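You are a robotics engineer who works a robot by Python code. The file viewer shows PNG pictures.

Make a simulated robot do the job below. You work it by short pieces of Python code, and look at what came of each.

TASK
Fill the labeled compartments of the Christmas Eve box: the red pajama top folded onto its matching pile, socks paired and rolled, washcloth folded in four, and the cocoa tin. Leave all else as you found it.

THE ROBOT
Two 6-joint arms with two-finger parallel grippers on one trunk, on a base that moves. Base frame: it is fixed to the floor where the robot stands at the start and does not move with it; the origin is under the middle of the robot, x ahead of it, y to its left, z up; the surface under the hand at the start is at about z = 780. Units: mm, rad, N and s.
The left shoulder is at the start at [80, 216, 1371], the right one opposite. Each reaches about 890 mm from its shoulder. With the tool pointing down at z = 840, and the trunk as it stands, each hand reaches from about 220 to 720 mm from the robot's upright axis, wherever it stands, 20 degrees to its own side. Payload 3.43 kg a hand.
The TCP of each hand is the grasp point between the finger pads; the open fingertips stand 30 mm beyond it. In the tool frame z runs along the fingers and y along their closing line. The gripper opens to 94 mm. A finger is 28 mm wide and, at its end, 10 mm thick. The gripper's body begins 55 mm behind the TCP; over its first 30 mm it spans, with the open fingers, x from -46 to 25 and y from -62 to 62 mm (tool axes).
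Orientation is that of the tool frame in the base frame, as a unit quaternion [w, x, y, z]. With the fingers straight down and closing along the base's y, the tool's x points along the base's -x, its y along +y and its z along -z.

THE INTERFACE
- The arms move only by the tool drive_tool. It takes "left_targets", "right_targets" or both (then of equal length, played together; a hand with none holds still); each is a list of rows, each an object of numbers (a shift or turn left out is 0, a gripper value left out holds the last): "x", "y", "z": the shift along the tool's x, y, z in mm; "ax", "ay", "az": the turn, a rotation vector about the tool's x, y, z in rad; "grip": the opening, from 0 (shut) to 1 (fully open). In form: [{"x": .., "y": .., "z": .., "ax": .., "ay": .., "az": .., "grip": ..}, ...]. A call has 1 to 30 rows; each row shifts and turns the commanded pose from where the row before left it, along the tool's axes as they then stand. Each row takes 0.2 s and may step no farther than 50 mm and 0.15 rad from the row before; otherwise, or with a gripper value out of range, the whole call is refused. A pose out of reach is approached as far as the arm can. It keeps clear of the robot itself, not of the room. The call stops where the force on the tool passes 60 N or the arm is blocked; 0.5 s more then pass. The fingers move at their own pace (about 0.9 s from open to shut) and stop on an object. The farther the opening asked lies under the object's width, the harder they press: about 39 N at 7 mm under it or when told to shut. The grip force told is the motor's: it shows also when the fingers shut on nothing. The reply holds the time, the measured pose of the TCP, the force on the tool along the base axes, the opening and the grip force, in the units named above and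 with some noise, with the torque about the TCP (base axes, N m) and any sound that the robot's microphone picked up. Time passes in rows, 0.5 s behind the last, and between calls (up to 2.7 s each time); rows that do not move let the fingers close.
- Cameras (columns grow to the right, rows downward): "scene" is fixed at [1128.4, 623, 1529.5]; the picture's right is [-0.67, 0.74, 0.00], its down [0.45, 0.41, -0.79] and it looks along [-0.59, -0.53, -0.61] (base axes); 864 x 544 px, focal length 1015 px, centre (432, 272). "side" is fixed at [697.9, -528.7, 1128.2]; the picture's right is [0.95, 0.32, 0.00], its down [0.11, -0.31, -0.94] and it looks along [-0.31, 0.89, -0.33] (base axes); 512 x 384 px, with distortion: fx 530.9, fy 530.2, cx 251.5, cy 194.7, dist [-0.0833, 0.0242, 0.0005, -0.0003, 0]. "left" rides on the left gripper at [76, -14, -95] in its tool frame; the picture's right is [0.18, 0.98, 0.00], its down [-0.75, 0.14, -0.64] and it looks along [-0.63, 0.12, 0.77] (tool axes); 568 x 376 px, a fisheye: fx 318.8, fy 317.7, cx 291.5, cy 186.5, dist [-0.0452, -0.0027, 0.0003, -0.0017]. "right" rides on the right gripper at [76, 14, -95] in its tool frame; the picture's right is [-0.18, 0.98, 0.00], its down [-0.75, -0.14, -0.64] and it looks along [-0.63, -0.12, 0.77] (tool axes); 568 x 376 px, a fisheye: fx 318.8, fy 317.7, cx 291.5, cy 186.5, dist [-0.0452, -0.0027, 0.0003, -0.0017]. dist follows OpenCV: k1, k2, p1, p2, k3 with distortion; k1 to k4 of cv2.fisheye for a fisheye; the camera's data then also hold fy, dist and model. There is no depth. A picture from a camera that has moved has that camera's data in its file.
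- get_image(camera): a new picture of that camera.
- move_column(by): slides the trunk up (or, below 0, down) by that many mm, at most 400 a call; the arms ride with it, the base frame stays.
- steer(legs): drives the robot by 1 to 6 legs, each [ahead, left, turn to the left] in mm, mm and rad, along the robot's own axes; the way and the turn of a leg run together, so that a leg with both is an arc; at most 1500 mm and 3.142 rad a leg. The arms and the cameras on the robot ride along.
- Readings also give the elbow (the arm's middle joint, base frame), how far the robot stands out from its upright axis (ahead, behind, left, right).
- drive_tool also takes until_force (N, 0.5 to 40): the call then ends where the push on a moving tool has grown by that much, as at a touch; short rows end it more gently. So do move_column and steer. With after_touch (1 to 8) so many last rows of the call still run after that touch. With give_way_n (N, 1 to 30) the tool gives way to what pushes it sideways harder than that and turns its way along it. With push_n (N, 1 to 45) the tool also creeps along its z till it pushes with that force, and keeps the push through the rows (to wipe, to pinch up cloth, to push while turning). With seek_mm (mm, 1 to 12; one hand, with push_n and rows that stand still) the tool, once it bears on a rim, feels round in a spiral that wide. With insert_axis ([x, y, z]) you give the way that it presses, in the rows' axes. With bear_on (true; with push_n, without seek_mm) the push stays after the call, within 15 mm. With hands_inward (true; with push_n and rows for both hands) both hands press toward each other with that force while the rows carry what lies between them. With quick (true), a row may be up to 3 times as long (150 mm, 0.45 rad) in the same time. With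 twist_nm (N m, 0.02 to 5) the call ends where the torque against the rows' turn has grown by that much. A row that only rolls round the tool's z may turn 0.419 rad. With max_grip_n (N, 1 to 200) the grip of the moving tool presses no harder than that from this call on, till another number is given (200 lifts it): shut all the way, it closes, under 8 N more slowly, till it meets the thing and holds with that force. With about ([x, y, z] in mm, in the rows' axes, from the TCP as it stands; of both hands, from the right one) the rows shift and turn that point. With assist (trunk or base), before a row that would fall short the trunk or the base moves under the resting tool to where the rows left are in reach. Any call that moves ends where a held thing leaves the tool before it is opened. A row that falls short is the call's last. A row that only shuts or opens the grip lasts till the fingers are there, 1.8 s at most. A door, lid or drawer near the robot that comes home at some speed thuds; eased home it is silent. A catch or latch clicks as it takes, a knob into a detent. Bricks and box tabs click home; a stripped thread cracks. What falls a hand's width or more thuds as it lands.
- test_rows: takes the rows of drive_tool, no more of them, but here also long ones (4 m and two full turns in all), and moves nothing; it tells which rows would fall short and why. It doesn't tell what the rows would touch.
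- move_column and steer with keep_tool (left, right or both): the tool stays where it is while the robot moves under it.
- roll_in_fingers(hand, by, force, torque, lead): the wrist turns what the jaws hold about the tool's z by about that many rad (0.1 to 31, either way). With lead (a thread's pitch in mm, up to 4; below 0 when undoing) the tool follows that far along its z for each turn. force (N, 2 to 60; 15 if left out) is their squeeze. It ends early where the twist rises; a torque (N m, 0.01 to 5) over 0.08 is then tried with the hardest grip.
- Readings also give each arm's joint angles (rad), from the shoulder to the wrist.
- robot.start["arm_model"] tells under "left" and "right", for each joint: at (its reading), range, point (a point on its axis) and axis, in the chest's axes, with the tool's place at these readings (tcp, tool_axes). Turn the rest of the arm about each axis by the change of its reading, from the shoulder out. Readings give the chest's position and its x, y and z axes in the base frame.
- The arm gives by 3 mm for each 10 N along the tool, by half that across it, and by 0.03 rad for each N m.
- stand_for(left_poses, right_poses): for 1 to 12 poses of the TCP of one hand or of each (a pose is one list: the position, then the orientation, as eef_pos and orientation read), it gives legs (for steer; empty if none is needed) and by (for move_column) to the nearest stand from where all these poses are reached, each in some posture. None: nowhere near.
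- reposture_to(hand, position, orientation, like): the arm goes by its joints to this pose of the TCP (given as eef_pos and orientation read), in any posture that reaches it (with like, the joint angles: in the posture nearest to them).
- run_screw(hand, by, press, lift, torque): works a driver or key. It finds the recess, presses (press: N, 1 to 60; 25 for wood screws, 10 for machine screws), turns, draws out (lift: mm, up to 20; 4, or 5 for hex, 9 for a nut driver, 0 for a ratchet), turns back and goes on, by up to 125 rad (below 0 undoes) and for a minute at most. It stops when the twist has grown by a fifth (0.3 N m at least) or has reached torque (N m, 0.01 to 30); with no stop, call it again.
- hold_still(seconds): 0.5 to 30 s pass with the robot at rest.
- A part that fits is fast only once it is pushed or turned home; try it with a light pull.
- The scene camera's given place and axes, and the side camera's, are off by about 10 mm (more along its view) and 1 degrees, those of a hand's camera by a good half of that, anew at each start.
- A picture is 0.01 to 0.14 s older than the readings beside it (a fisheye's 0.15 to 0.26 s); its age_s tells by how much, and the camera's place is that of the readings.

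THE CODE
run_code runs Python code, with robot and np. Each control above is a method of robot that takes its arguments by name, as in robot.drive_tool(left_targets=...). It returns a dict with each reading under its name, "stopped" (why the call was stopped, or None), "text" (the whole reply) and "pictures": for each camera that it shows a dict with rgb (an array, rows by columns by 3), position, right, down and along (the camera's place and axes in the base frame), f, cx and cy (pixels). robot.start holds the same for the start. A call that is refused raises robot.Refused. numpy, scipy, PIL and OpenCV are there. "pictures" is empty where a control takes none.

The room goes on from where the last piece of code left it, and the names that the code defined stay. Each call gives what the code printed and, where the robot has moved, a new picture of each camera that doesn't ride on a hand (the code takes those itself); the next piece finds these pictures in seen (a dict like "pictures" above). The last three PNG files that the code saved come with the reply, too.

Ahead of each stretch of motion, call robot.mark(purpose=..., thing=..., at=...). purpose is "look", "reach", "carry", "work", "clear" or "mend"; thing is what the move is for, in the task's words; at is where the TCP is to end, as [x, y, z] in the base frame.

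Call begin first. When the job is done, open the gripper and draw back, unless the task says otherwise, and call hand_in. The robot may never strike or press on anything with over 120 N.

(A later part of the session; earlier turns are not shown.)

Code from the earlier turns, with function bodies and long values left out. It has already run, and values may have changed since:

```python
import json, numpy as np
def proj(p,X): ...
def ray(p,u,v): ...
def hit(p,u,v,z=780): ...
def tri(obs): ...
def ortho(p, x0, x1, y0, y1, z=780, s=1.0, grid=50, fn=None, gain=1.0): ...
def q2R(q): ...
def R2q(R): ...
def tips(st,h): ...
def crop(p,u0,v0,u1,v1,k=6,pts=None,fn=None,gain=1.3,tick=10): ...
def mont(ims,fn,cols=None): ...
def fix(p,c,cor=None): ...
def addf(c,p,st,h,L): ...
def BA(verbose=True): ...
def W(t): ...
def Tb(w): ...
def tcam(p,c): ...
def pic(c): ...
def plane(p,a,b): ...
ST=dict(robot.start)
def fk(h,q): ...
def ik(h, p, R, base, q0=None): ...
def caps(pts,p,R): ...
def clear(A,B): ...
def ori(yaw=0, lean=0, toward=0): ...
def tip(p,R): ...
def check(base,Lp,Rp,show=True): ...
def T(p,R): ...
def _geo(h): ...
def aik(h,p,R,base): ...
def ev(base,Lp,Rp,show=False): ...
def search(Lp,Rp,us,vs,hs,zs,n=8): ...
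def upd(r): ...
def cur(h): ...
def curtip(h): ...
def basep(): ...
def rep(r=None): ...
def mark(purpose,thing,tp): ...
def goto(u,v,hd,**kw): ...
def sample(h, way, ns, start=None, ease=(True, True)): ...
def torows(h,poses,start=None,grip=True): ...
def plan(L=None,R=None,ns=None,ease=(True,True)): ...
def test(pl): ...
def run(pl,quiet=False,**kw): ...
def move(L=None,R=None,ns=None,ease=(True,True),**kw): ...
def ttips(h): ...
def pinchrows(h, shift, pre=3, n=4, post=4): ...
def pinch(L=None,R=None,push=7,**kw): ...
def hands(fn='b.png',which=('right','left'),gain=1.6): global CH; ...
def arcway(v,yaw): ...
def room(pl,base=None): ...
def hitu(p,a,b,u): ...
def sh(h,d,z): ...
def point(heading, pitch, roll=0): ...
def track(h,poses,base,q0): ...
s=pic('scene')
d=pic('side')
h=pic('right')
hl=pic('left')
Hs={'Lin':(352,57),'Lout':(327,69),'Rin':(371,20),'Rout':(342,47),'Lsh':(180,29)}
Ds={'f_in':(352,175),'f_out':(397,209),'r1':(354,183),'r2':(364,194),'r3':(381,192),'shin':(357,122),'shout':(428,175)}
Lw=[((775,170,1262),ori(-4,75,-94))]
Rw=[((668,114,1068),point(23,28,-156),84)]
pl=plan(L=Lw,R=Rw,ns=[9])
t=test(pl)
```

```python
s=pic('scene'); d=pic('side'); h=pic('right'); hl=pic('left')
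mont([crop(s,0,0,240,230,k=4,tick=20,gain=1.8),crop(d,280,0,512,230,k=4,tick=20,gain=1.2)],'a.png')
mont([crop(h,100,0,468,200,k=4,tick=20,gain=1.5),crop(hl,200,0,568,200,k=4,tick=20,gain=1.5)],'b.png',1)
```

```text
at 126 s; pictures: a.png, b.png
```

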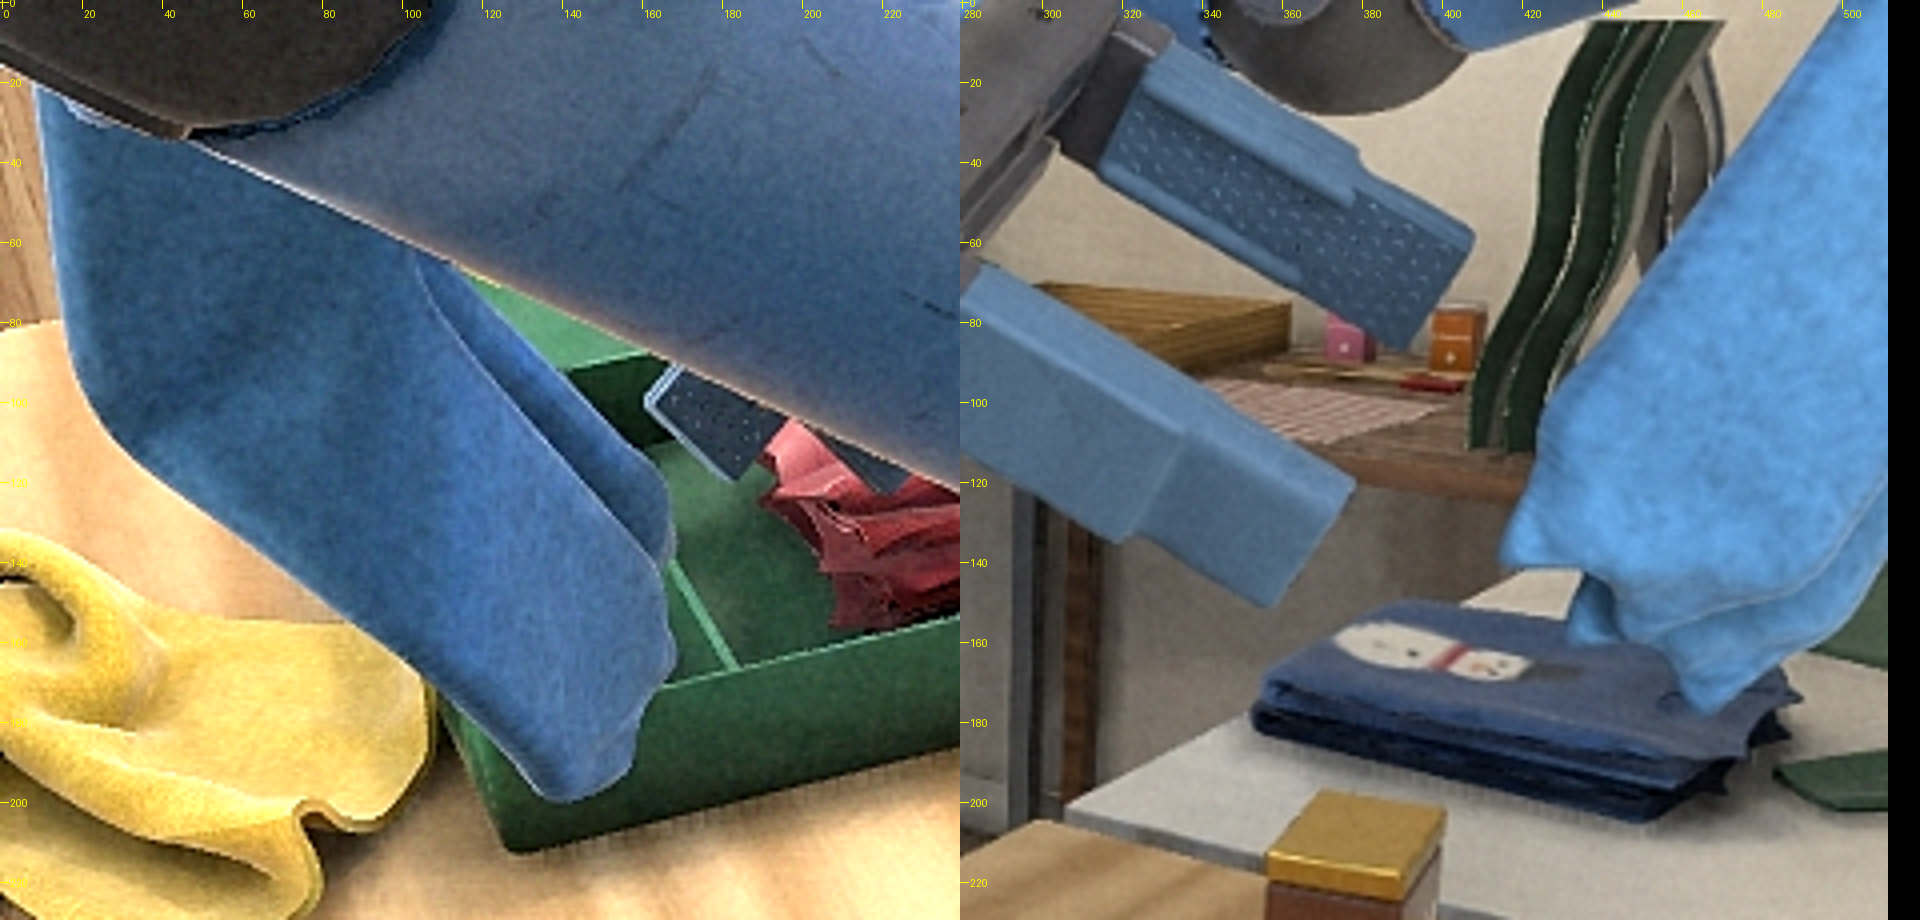

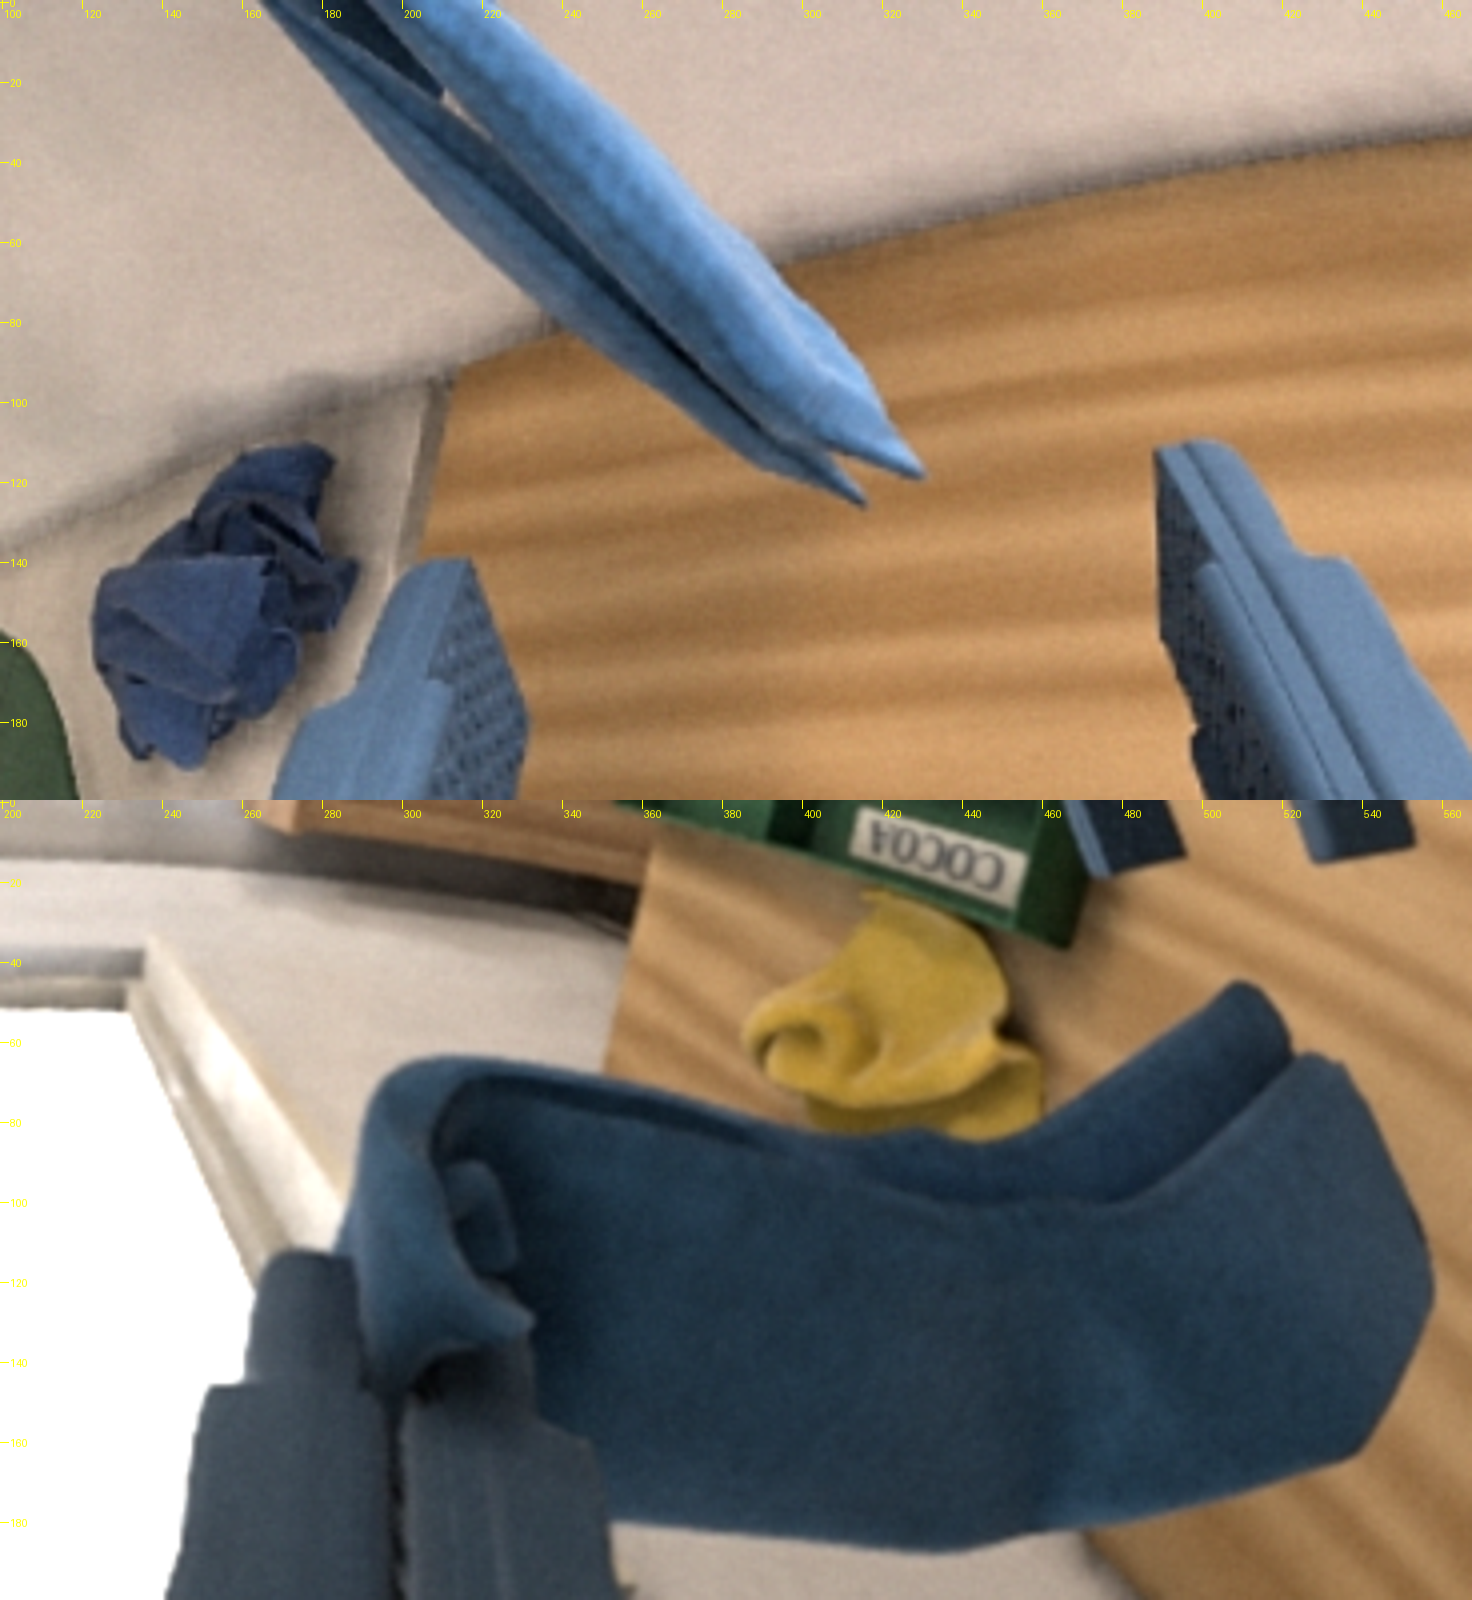

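```python
Q={}
for n,o in dict(Rin=[(h,331,118),(d,415,139)],Lin=[(h,316,126),(d,432,158),(s,168,165)],Lout=[(d,466,177),(s,156,192)],Lsh=[(d,500,156),(s,136,199)],Rsh=[(d,425,101),(s,164,118)],Rsh2=[(d,425,101),(hl,510,45)]).items():
    X,e=tri(o); Q[n]=X; p,R=cur('right'); print(n,X.round(0),np.round(e,1),'in tool (from tips)',(R.T@(X-curtip('right'))).round(0))
```

```text
Rin [ 694.  110. 1042.] [2.2 2.2] in tool (from tips) [-5. 17. 32.]
Lin [ 700.  129. 1026.] [2.1 2.1 2.1] in tool (from tips) [-19.   7.  51.]
Lout [ 719.  146. 1010.] [3.4 3.4] in tool (from tips) [-25.   1.  80.]
Lsh [ 739.  169. 1024.] [0.8 0.8] in tool (from tips) [ -7. -22.  98.]
Rsh [ 693.  119. 1069.] [1.5 1.5] in tool (from tips) [14. -0. 21.]
Rsh2 [ 695.  119. 1067.] [1.3 1.3] in tool (from tips) [14. -0. 24.]
at 126 s; pictures: none, as the robot has not moved
```

```python
p,R=cur('right'); g=curtip('right')+R@np.array([12,-3,66])
Rg=point(23,29,-158)
pl=plan(R=[(g,Rg,74),(g,Rg,0),(g,Rg,0)],ns=[5,6,3]); t=test(pl)
if 'every row' in t:
    mark('reach','socks',g-30*Rg[:,2])
    run(pl); print(ST['right_joint angles'])
    def views():
        global s,d,h,hl
        s=pic('scene'); d=pic('side'); h=pic('right'); hl=pic('left')
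        mont([crop(h,0,0,568,376,k=2,tick=20,gain=1.4),crop(hl,0,0,568,376,k=2,tick=20,gain=1.6)],'b.png',1)
    views()
```

```text
rows 14 model [1.4000e-01 1.4126e+02]
every row is in reach
["right joints allow a turn about the tool's z of: [5.76, 0.0]"]
left tip [ 775.2  169.9 1262.2] z [-0.07 -0.96 -0.26] y [ 0.02  0.26 -0.97] open 6.1 gf 8.7 F [ 1.6 -2.1  3.3]
right tip [ 727.5  137.3 1047.2] z [ 0.8   0.34 -0.49] y [ 0.19 -0.93 -0.33] open 6.9 gf 22.7 F [-0.6 -4.6  2.1]
base [1.0060e+02 1.7830e+02 4.0000e-01 1.2907e+03] t 131.2
[-0.244, 0.257, 0.0, 2.155, 0.129, -1.354, -2.855]
at 132 s; pictures: scene, side, b.png
```

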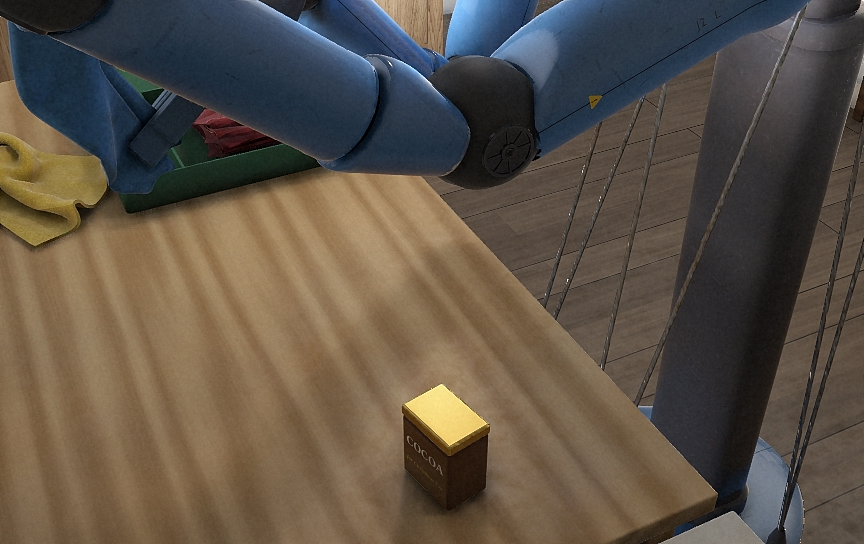

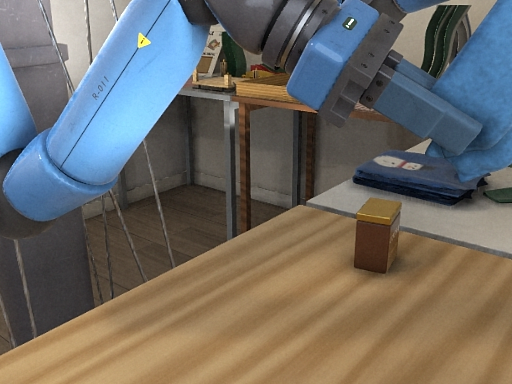

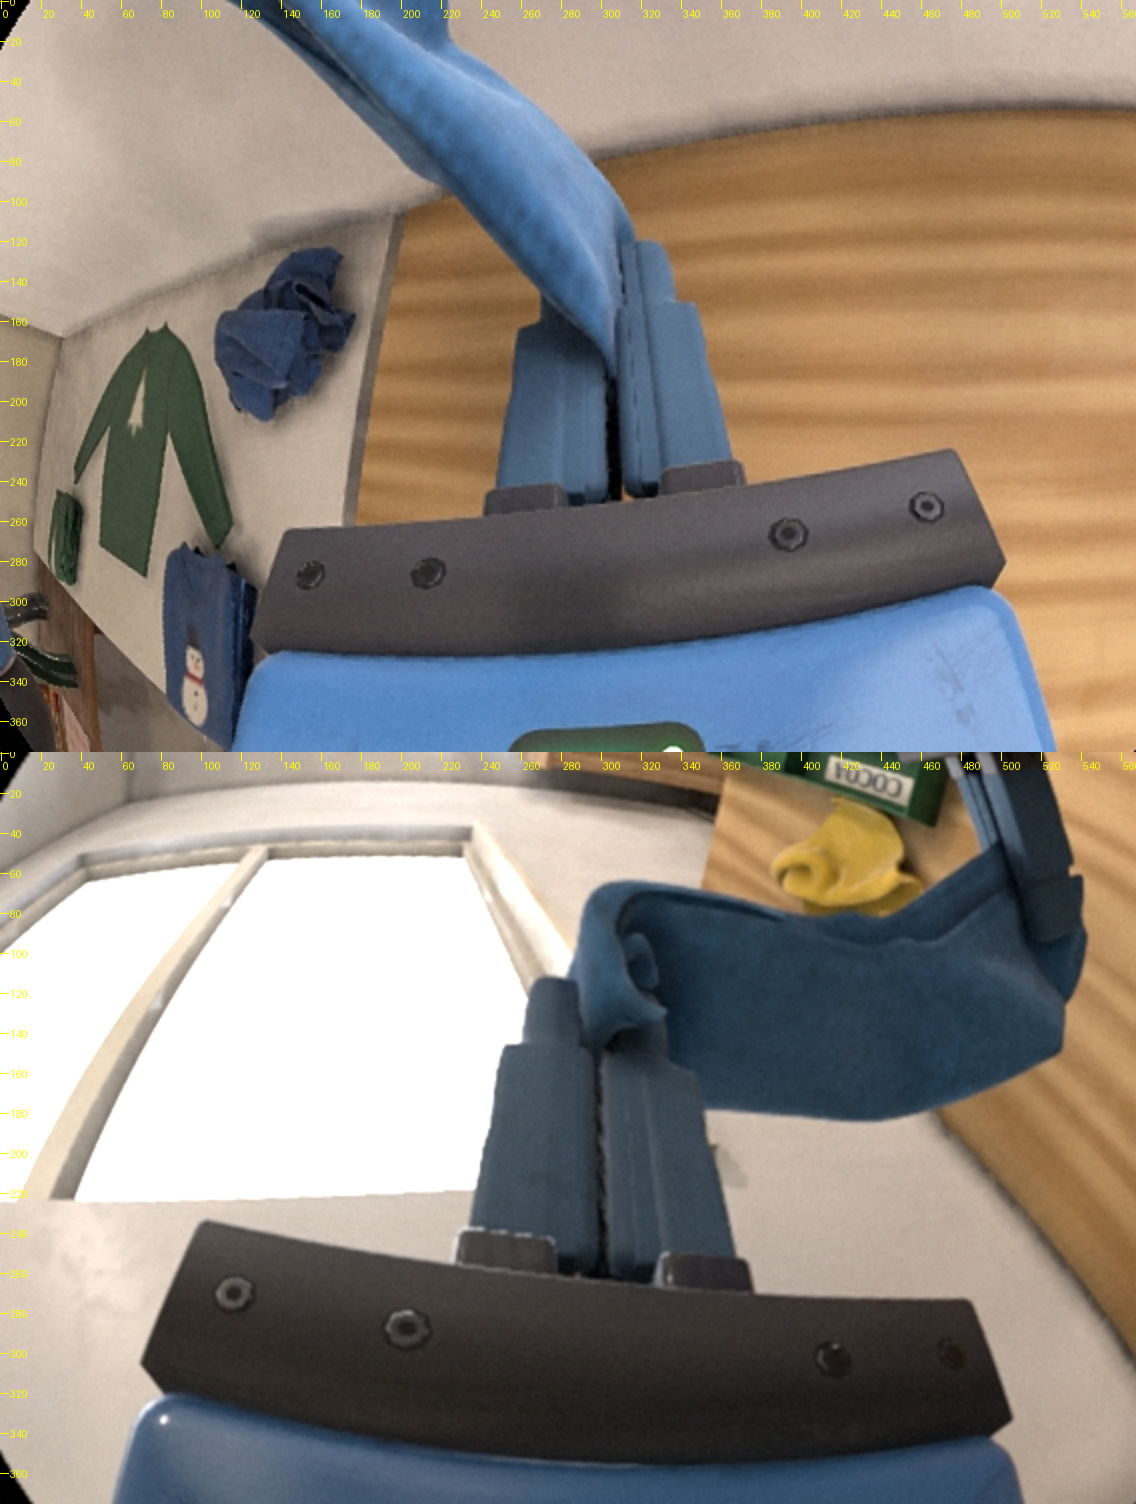

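```python
C_=curtip('right')-9*cur('right')[1][:,2]
def hsup(th):
    t=np.radians(th); hx,hy=17,19
    if th<90: return hx*np.sin(t)
    return hx*abs(np.sin(t))+hy*abs(np.cos(t))+np.interp(th,[260,300,400,450],[0,3,3,7])
def used(th): x=np.linspace(0,th,200); return np.trapezoid([hsup(v) for v in x],np.radians(x))
def windpose(hd,pt,roll,phi,ax,L0,byaw,blean):
    RA=point(hd,pt,roll); z=RA[:,2]; left=np.array([-np.sin(np.radians(hd)),np.cos(np.radians(hd)),0]); up=np.cross(z,left)
    th=roll+180+phi; ph=np.radians(phi); f=np.cos(ph)*up+np.sin(ph)*left; n=np.sin(ph)*up-np.cos(ph)*left
    l=L0-used(th); B=C_+ax*z+np.sqrt(max(l*l-ax*ax,1))*f+hsup(th)*n
    RB=ori(byaw,blean,byaw-90)
    return (B-30*RB[:,2],RB,0.),(C_+9*z-30*z,RA,0.),th,l
def wind(a,b,n):
    a=np.array(a,float);b=np.array(b,float); out={'left':[],'right':[]}
    for i in range(1,n+1):
        t=i/n; t=.6*t+.4*(3*t*t-2*t**3); B,A,th,l=windpose(*(a+(b-a)*t)); out['left'].append(B); out['right'].append(A)
    print('wound',round(th),'free',round(l)); return out
W0=(23,29,-158,5,-47,222,-4,75)
B,A,th,l=windpose(*W0); print(B[0]+30*B[1][:,2],curtip('left'),th,l)
W1=(19,18,10,18,-28,226,14,72)
pl=wind(W0,W1,26); t=test(pl); room(pl)
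if 'every row' in t:
    mark('work','socks',pl['right'][-1][0])
    run(pl); print(ST['right_joint angles']); views()
```

```text
[ 774.04121396  169.08004375 1262.33983945] [ 775.19186562  169.90720535 1262.23465116] 27 220.14711177705558
wound 208 free 162
rows 26 model [  0.22 117.35]
every row is in reach
room {}
["left joints allow a turn about the tool's z of: [3.84, -1.92]", "right joints allow a turn about the tool's z of: [2.793, -3.142]"]
left tip [ 732.9  166.1 1211.5] z [ 0.23 -0.92 -0.31] y [-0.07  0.31 -0.95] open 6.1 gf 8.9 F [ 1.5 -0.8  3.3]
right tip [ 728.6  136.3 1049.3] z [ 0.9   0.31 -0.3 ] y [-0.27  0.95  0.16] open 6.8 gf 21.8 F [ 0.3 -4.5  1.8]
base [1.0060e+02 1.7830e+02 4.0000e-01 1.2907e+03] t 137.8
[-0.276, 0.138, 0.0, 2.162, 0.051, -1.037, 0.131]
at 138 s; pictures: scene, side, b.png
```

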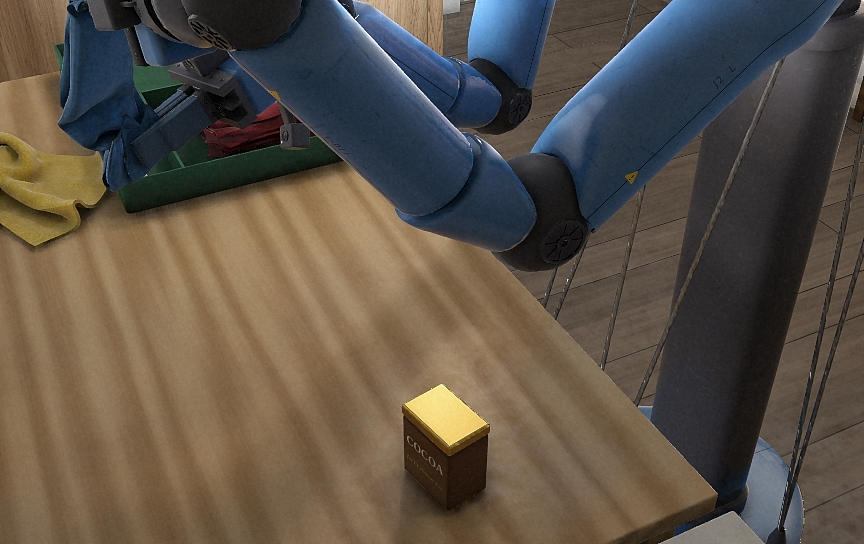

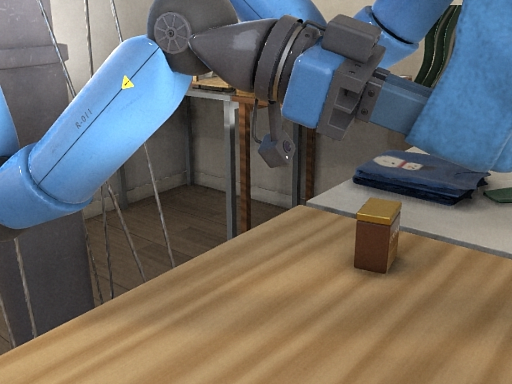

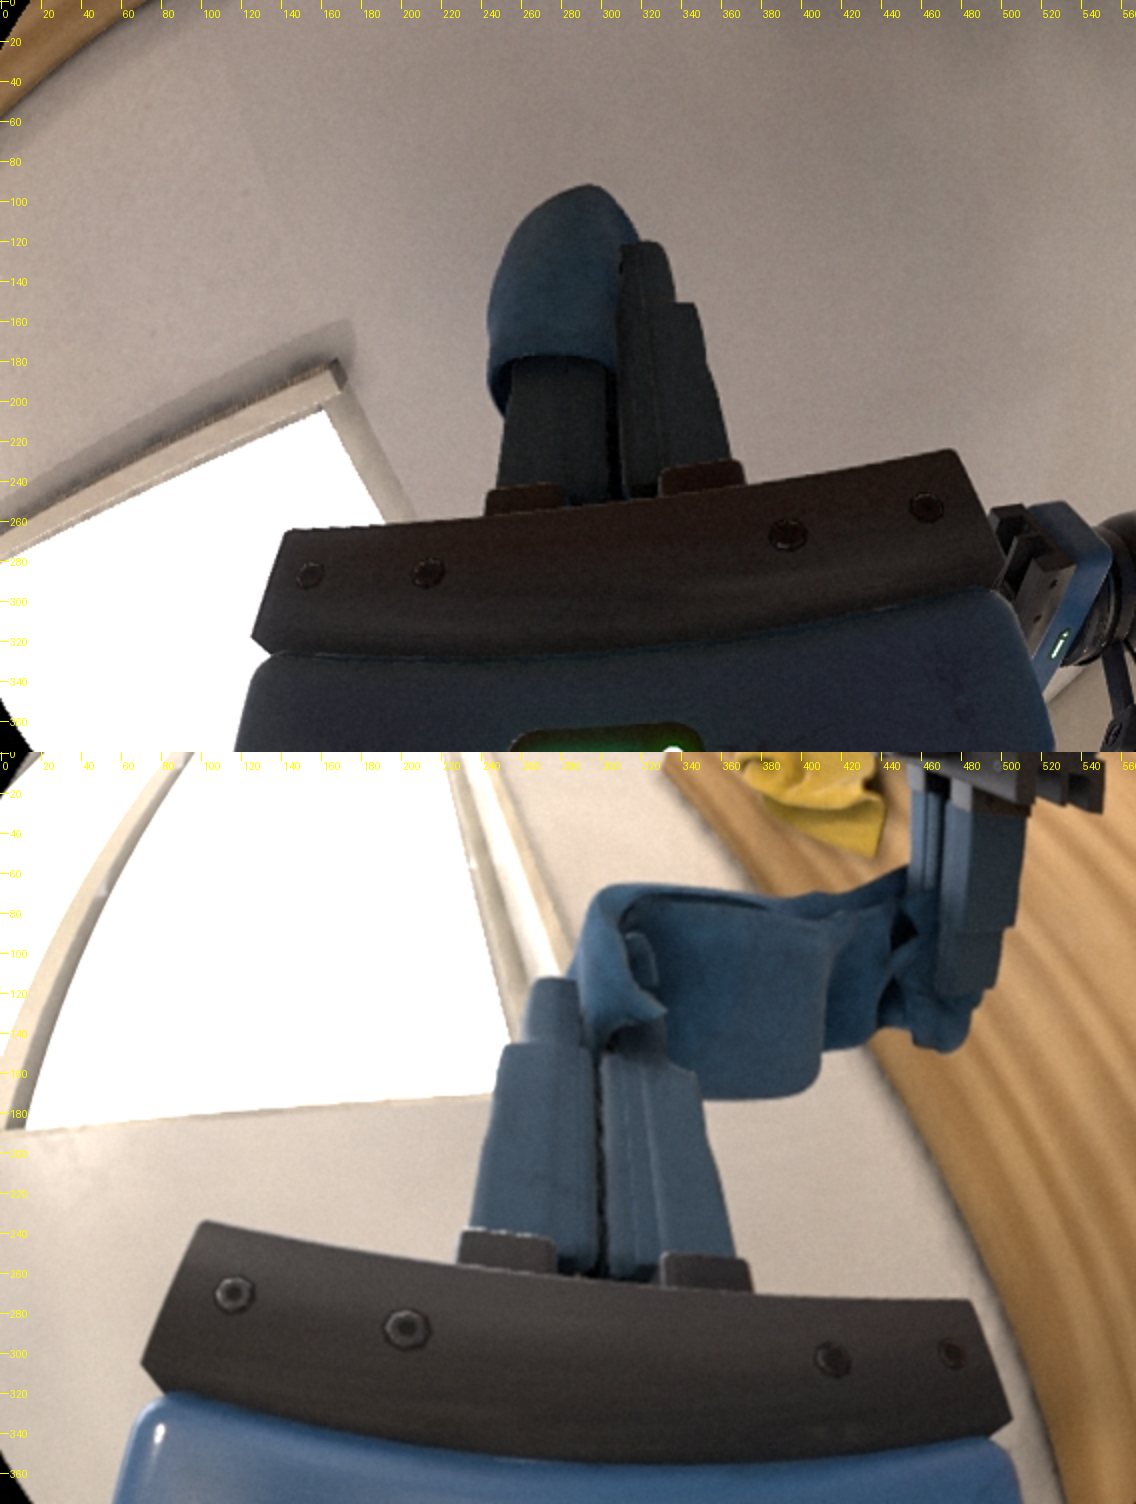

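```python
W2=(6,8,184,55,-14,227,8,72)
pl=wind(W1,W2,27); t=test(pl); room(pl)
if 'every row' in t:
    mark('work','socks',pl['right'][-1][0])
    run(pl); print(ST['right_joint angles']); views()
```

```text
wound 419 free 70
rows 27 model [-0.09 55.21]
right hand would fall short: row 23, 24, 25, 26, 27 (row 23: joint 6 at its end (1 is at the shoulder); short by 1.0 mm and 0.105 rad; another posture of the arm reaches the last pose; with assist the robot looks for a place from which the rows are in reach)
room {}
at 138 s; pictures: scene, side
```

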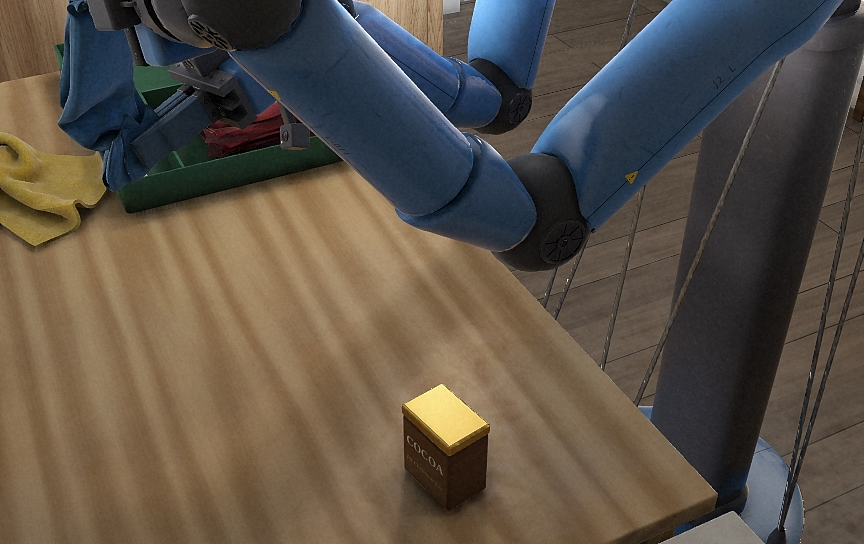

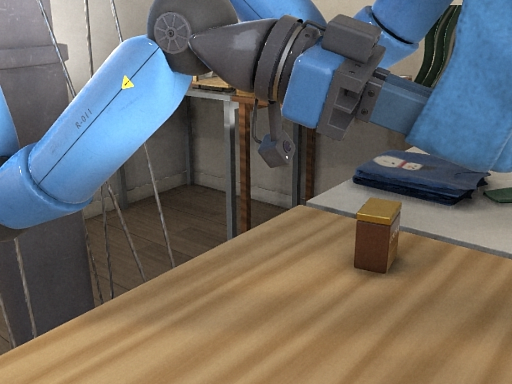

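```python
W2=(27,8,188,52,-14,227,25,72)
pl=wind(W1,W2,28); t=test(pl); room(pl)
if 'every row' in t:
    mark('work','socks',pl['right'][-1][0])
    run(pl); print(ST['right_joint angles']); views()
```

```text
wound 420 free 69
rows 28 model [3.000e-02 5.423e+01]
every row is in reach
room {}
["left joints allow a turn about the tool's z of: [3.84, -1.92]", "right joints allow a turn about the tool's z of: [0.0, -5.934]"]
left tip [ 699.7  164.  1118.8] z [ 0.4  -0.86 -0.31] y [-0.14  0.28 -0.95] open 6.1 gf 8.6 F [1.  0.3 1.7]
right tip [ 728.4  138.6 1050.2] z [ 0.88  0.45 -0.15] y [ 0.43 -0.89 -0.14] open 6.8 gf 21.8 F [ 2.2 -5.7  3.9]
base [1.0060e+02 1.7830e+02 4.0000e-01 1.2907e+03] t 143.9
[-0.187, 0.075, 0.0, 2.11, 0.386, -0.803, 2.964]
at 145 s; pictures: scene, side, b.png
```

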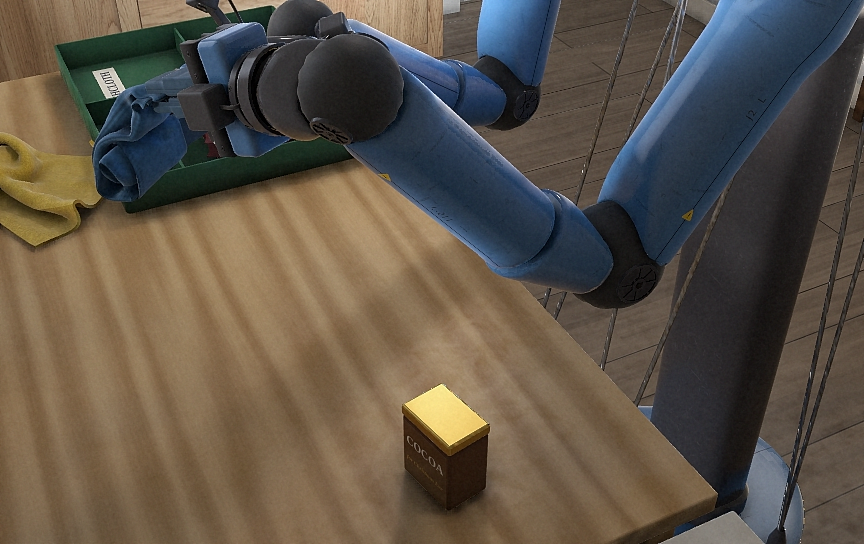

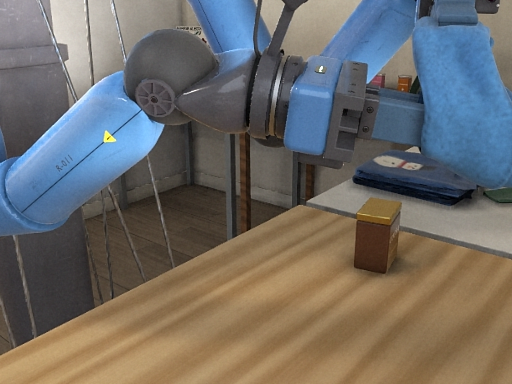

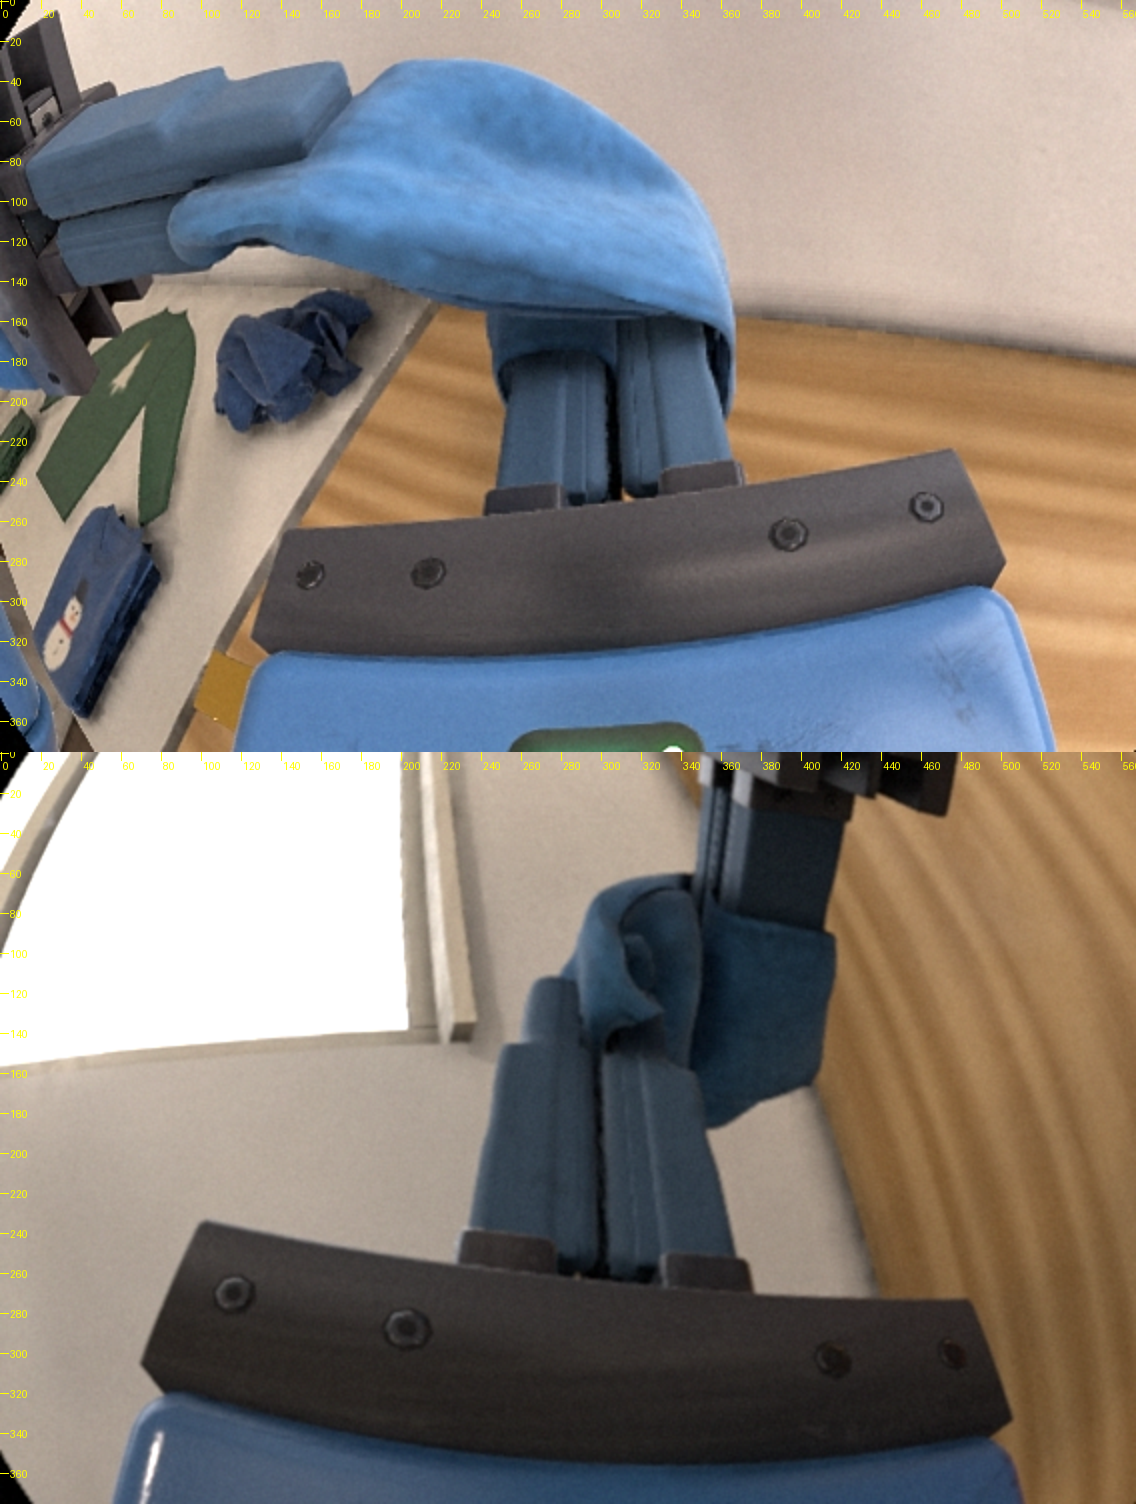

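```python
crop(s,60,60,240,230,k=5,tick=20,gain=2,fn='c.png')
W3=(27,8,188,122,-14,230,27,80)
pl=wind(W2,W3,7)
Bp,BR,_=pl['left'][-1]; A_=pl['right'][-1]
lf=np.array([-np.sin(np.radians(27)),np.cos(np.radians(27)),0])
for k,(o,b_,dn) in enumerate([(12,0,0),(24,0,0),(30,0,0),(30,5,0),(30,18,-2),(30,34,-6),(30,46,-10),(30,50,-12)]):
    pl['left'].append((Bp+b_*lf+[0,0,-dn],BR,o/94)); pl['right'].append(A_)
t=test(pl); room(pl)
if 'every row' in t:
    mark('work','socks',pl['left'][-1][0])
    run(pl); views(); crop(s,60,60,240,230,k=5,tick=20,gain=2,fn='a.png')
```

```text
wound 490 free 38
rows 15 model [3.000e-02 3.414e+01]
every row is in reach
room {}
["left joints allow a turn about the tool's z of: [3.665, -2.269]", "right joints allow a turn about the tool's z of: [0.0, -5.934]"]
left tip [ 664.5  214.8 1073.1] z [ 0.44 -0.88 -0.17] y [-0.07  0.16 -0.99] open 30.1 gf 0.0 F [-0.3 -0.4  2.5]
right tip [ 728.1  137.9 1050. ] z [ 0.88  0.45 -0.14] y [ 0.44 -0.89 -0.14] open 6.8 gf 21.7 F [ 1.4 -6.   3.9]
base [1.0060e+02 1.7840e+02 4.0000e-01 1.2907e+03] t 151.9
at 152 s; pictures: scene, side, c.png, b.png, a.png
```

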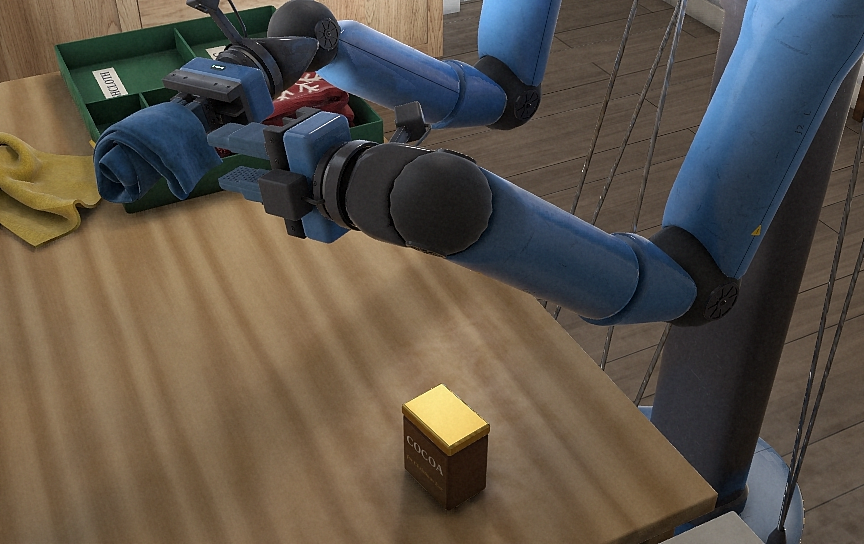

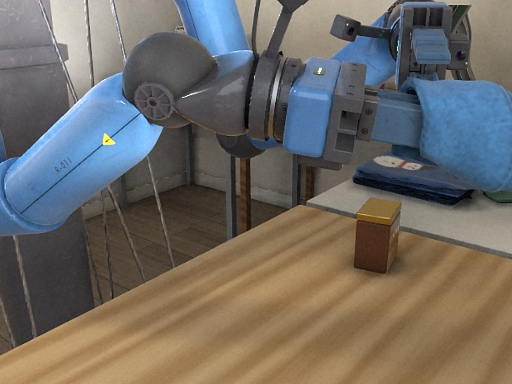

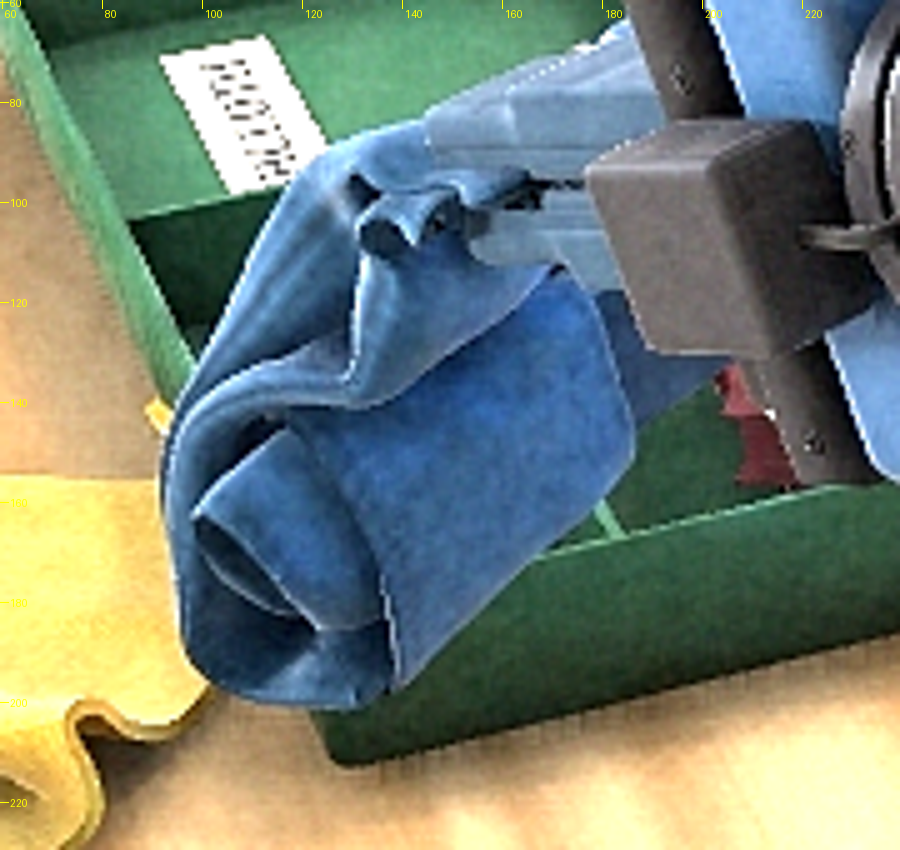

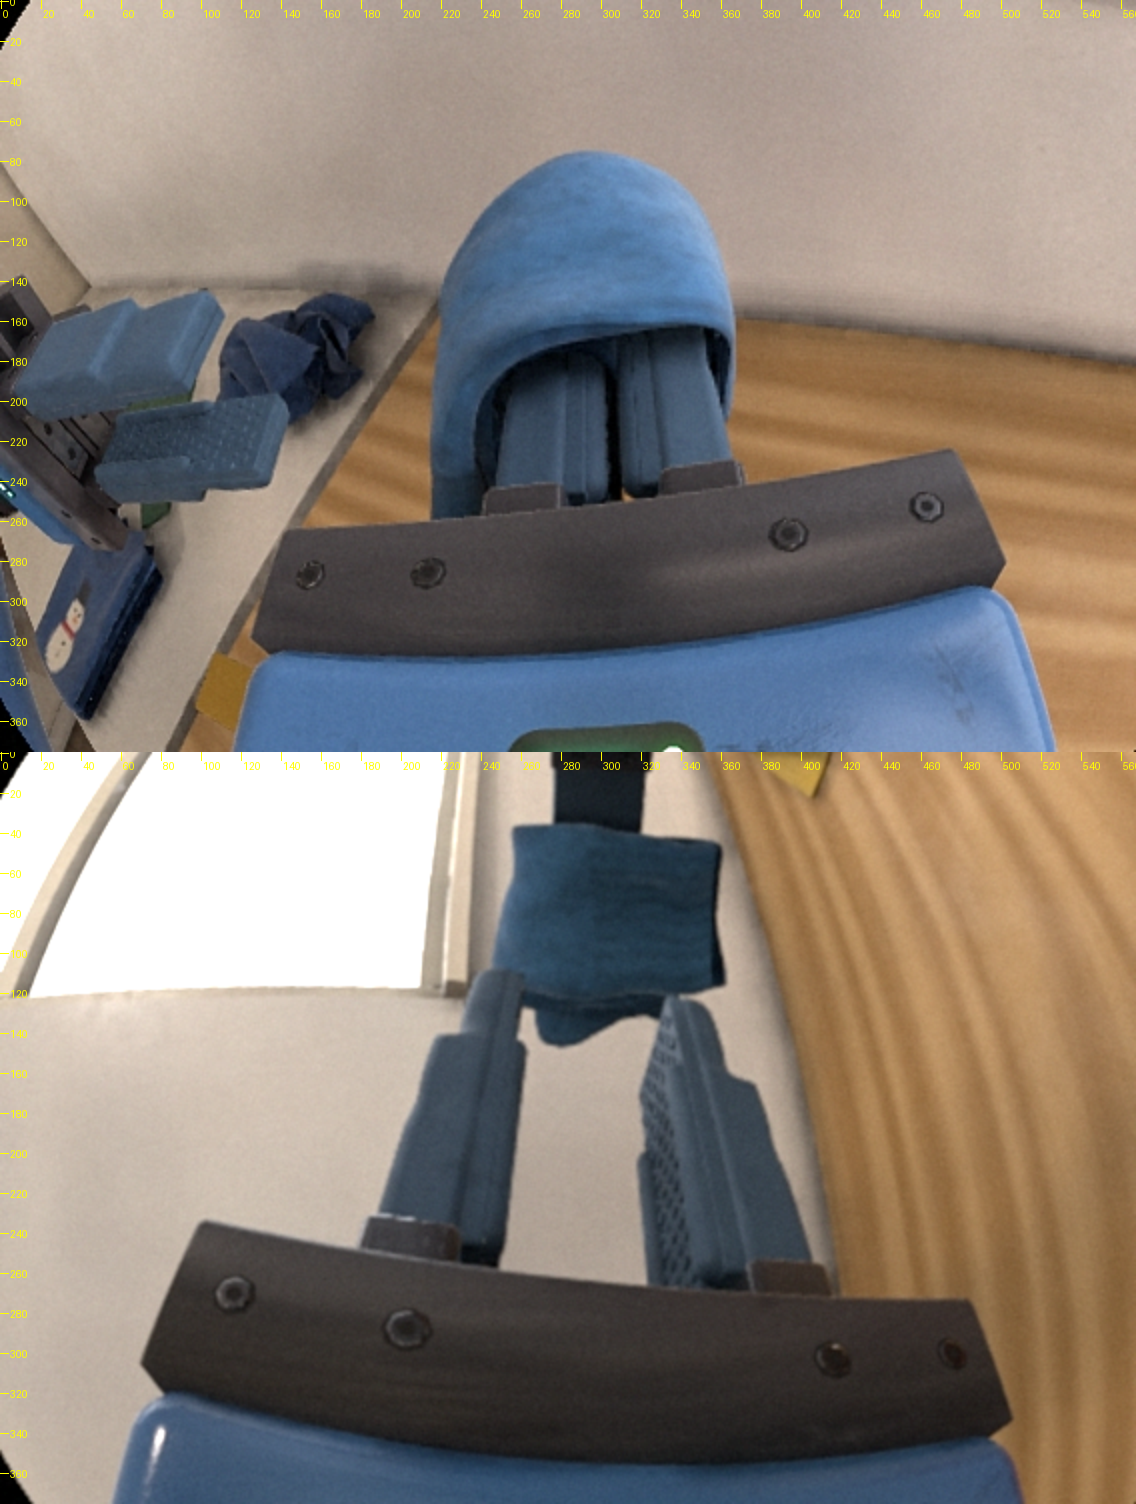

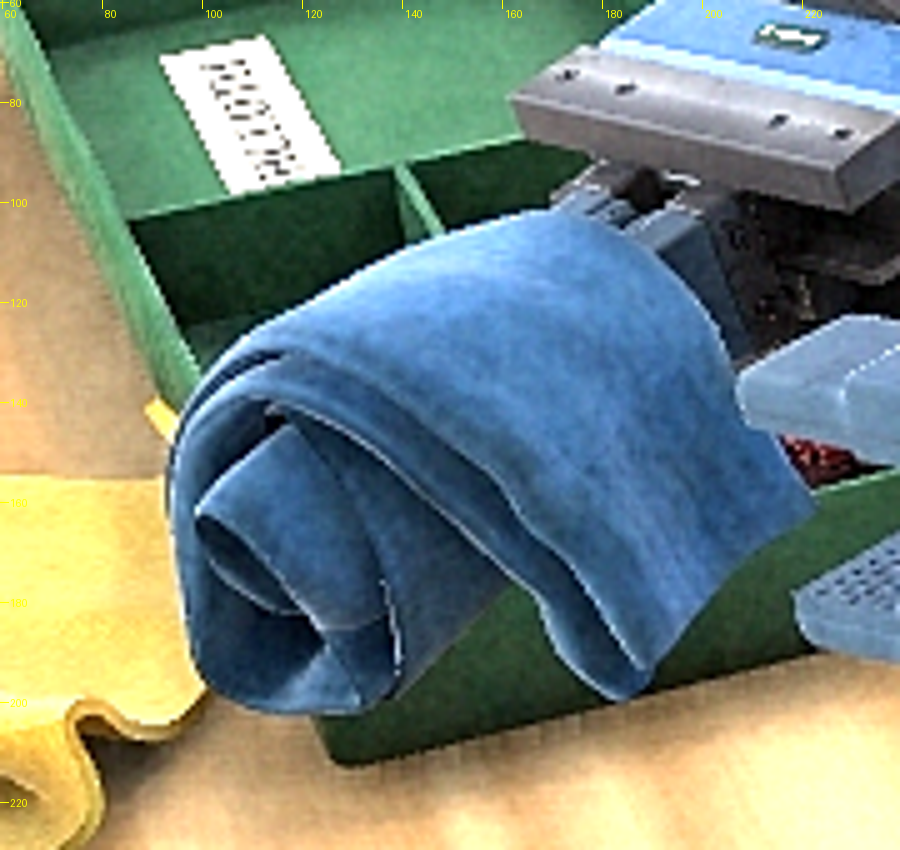

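```python
def axc(X):
    z=cur('right')[1][:,2]; lf=np.cross([0,0,1],z); lf/=np.linalg.norm(lf); up=np.cross(z,lf); e=X-curtip('right'); return np.array([e@z,e@lf,e@up]).round(0)
for n,o in dict(near=[(s,222,161),(hl,359,45)],far=[(s,189,194),(hl,361,116)],heel=[(s,138,196),(hl,336,131)],core=[(s,100,163),(hl,279,146)]).items():
    X,e=tri(o); print(n,axc(X),np.round(e,1))
RA=point(27,6,188); z=RA[:,2]; lf=np.cross([0,0,1],z); lf/=np.linalg.norm(lf); up=np.cross(z,lf)
At=np.array([715,150,925.])
for yaw,ln,tw in [(27,0,0),(27,12,207),(27,18,207),(-153,0,0)]:
    RB=ori(yaw,ln,tw); ev(basep(),[T(At+12*z+8*lf-22*up,RB)],[T(At,RA)],True)
```

```text
near [-57.  49. -26.] [0.6 0.6]
far [-11.  50. -33.] [0.1 0.1]
heel [ 20.  17. -28.] [1.3 1.3]
core [37.  5. 15.] [2.9 2.9]
L m 0.07 D 609.10 yaw -0.41 q2 0.77 q4 1.16 q6 1.94 q7 -0.88 e[ 436.  284. 1058.] | R m 0.38 D 478.11 yaw 0.24 q2 -0.06 q4 1.82 q6 0.37 q7 2.62 e[197. -33. 927.] | clear -4
L m 0.05 D 641.71 yaw -0.35 q2 0.89 q4 0.93 q6 1.95 q7 -0.87 e[ 465.  291. 1091.] | R m 0.38 D 478.11 yaw 0.24 q2 -0.06 q4 1.82 q6 0.37 q7 2.62 e[197. -33. 927.] | clear 3
L m 0.07 D 659.26 yaw -0.33 q2 0.96 q4 0.76 q6 1.94 q7 -0.85 e[ 481.  295. 1114.] | R m 0.38 D 478.11 yaw 0.24 q2 -0.06 q4 1.82 q6 0.37 q7 2.62 e[197. -33. 927.] | clear 5
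L m 0.07 D 609.10 yaw -0.41 q2 0.77 q4 1.16 q6 1.94 q7 2.26 e[ 436.  284. 1058.] | R m 0.38 D 478.11 yaw 0.24 q2 -0.06 q4 1.82 q6 0.37 q7 2.62 e[197. -33. 927.] | clear -4
at 152 s; pictures: none, as the robot has not moved
```

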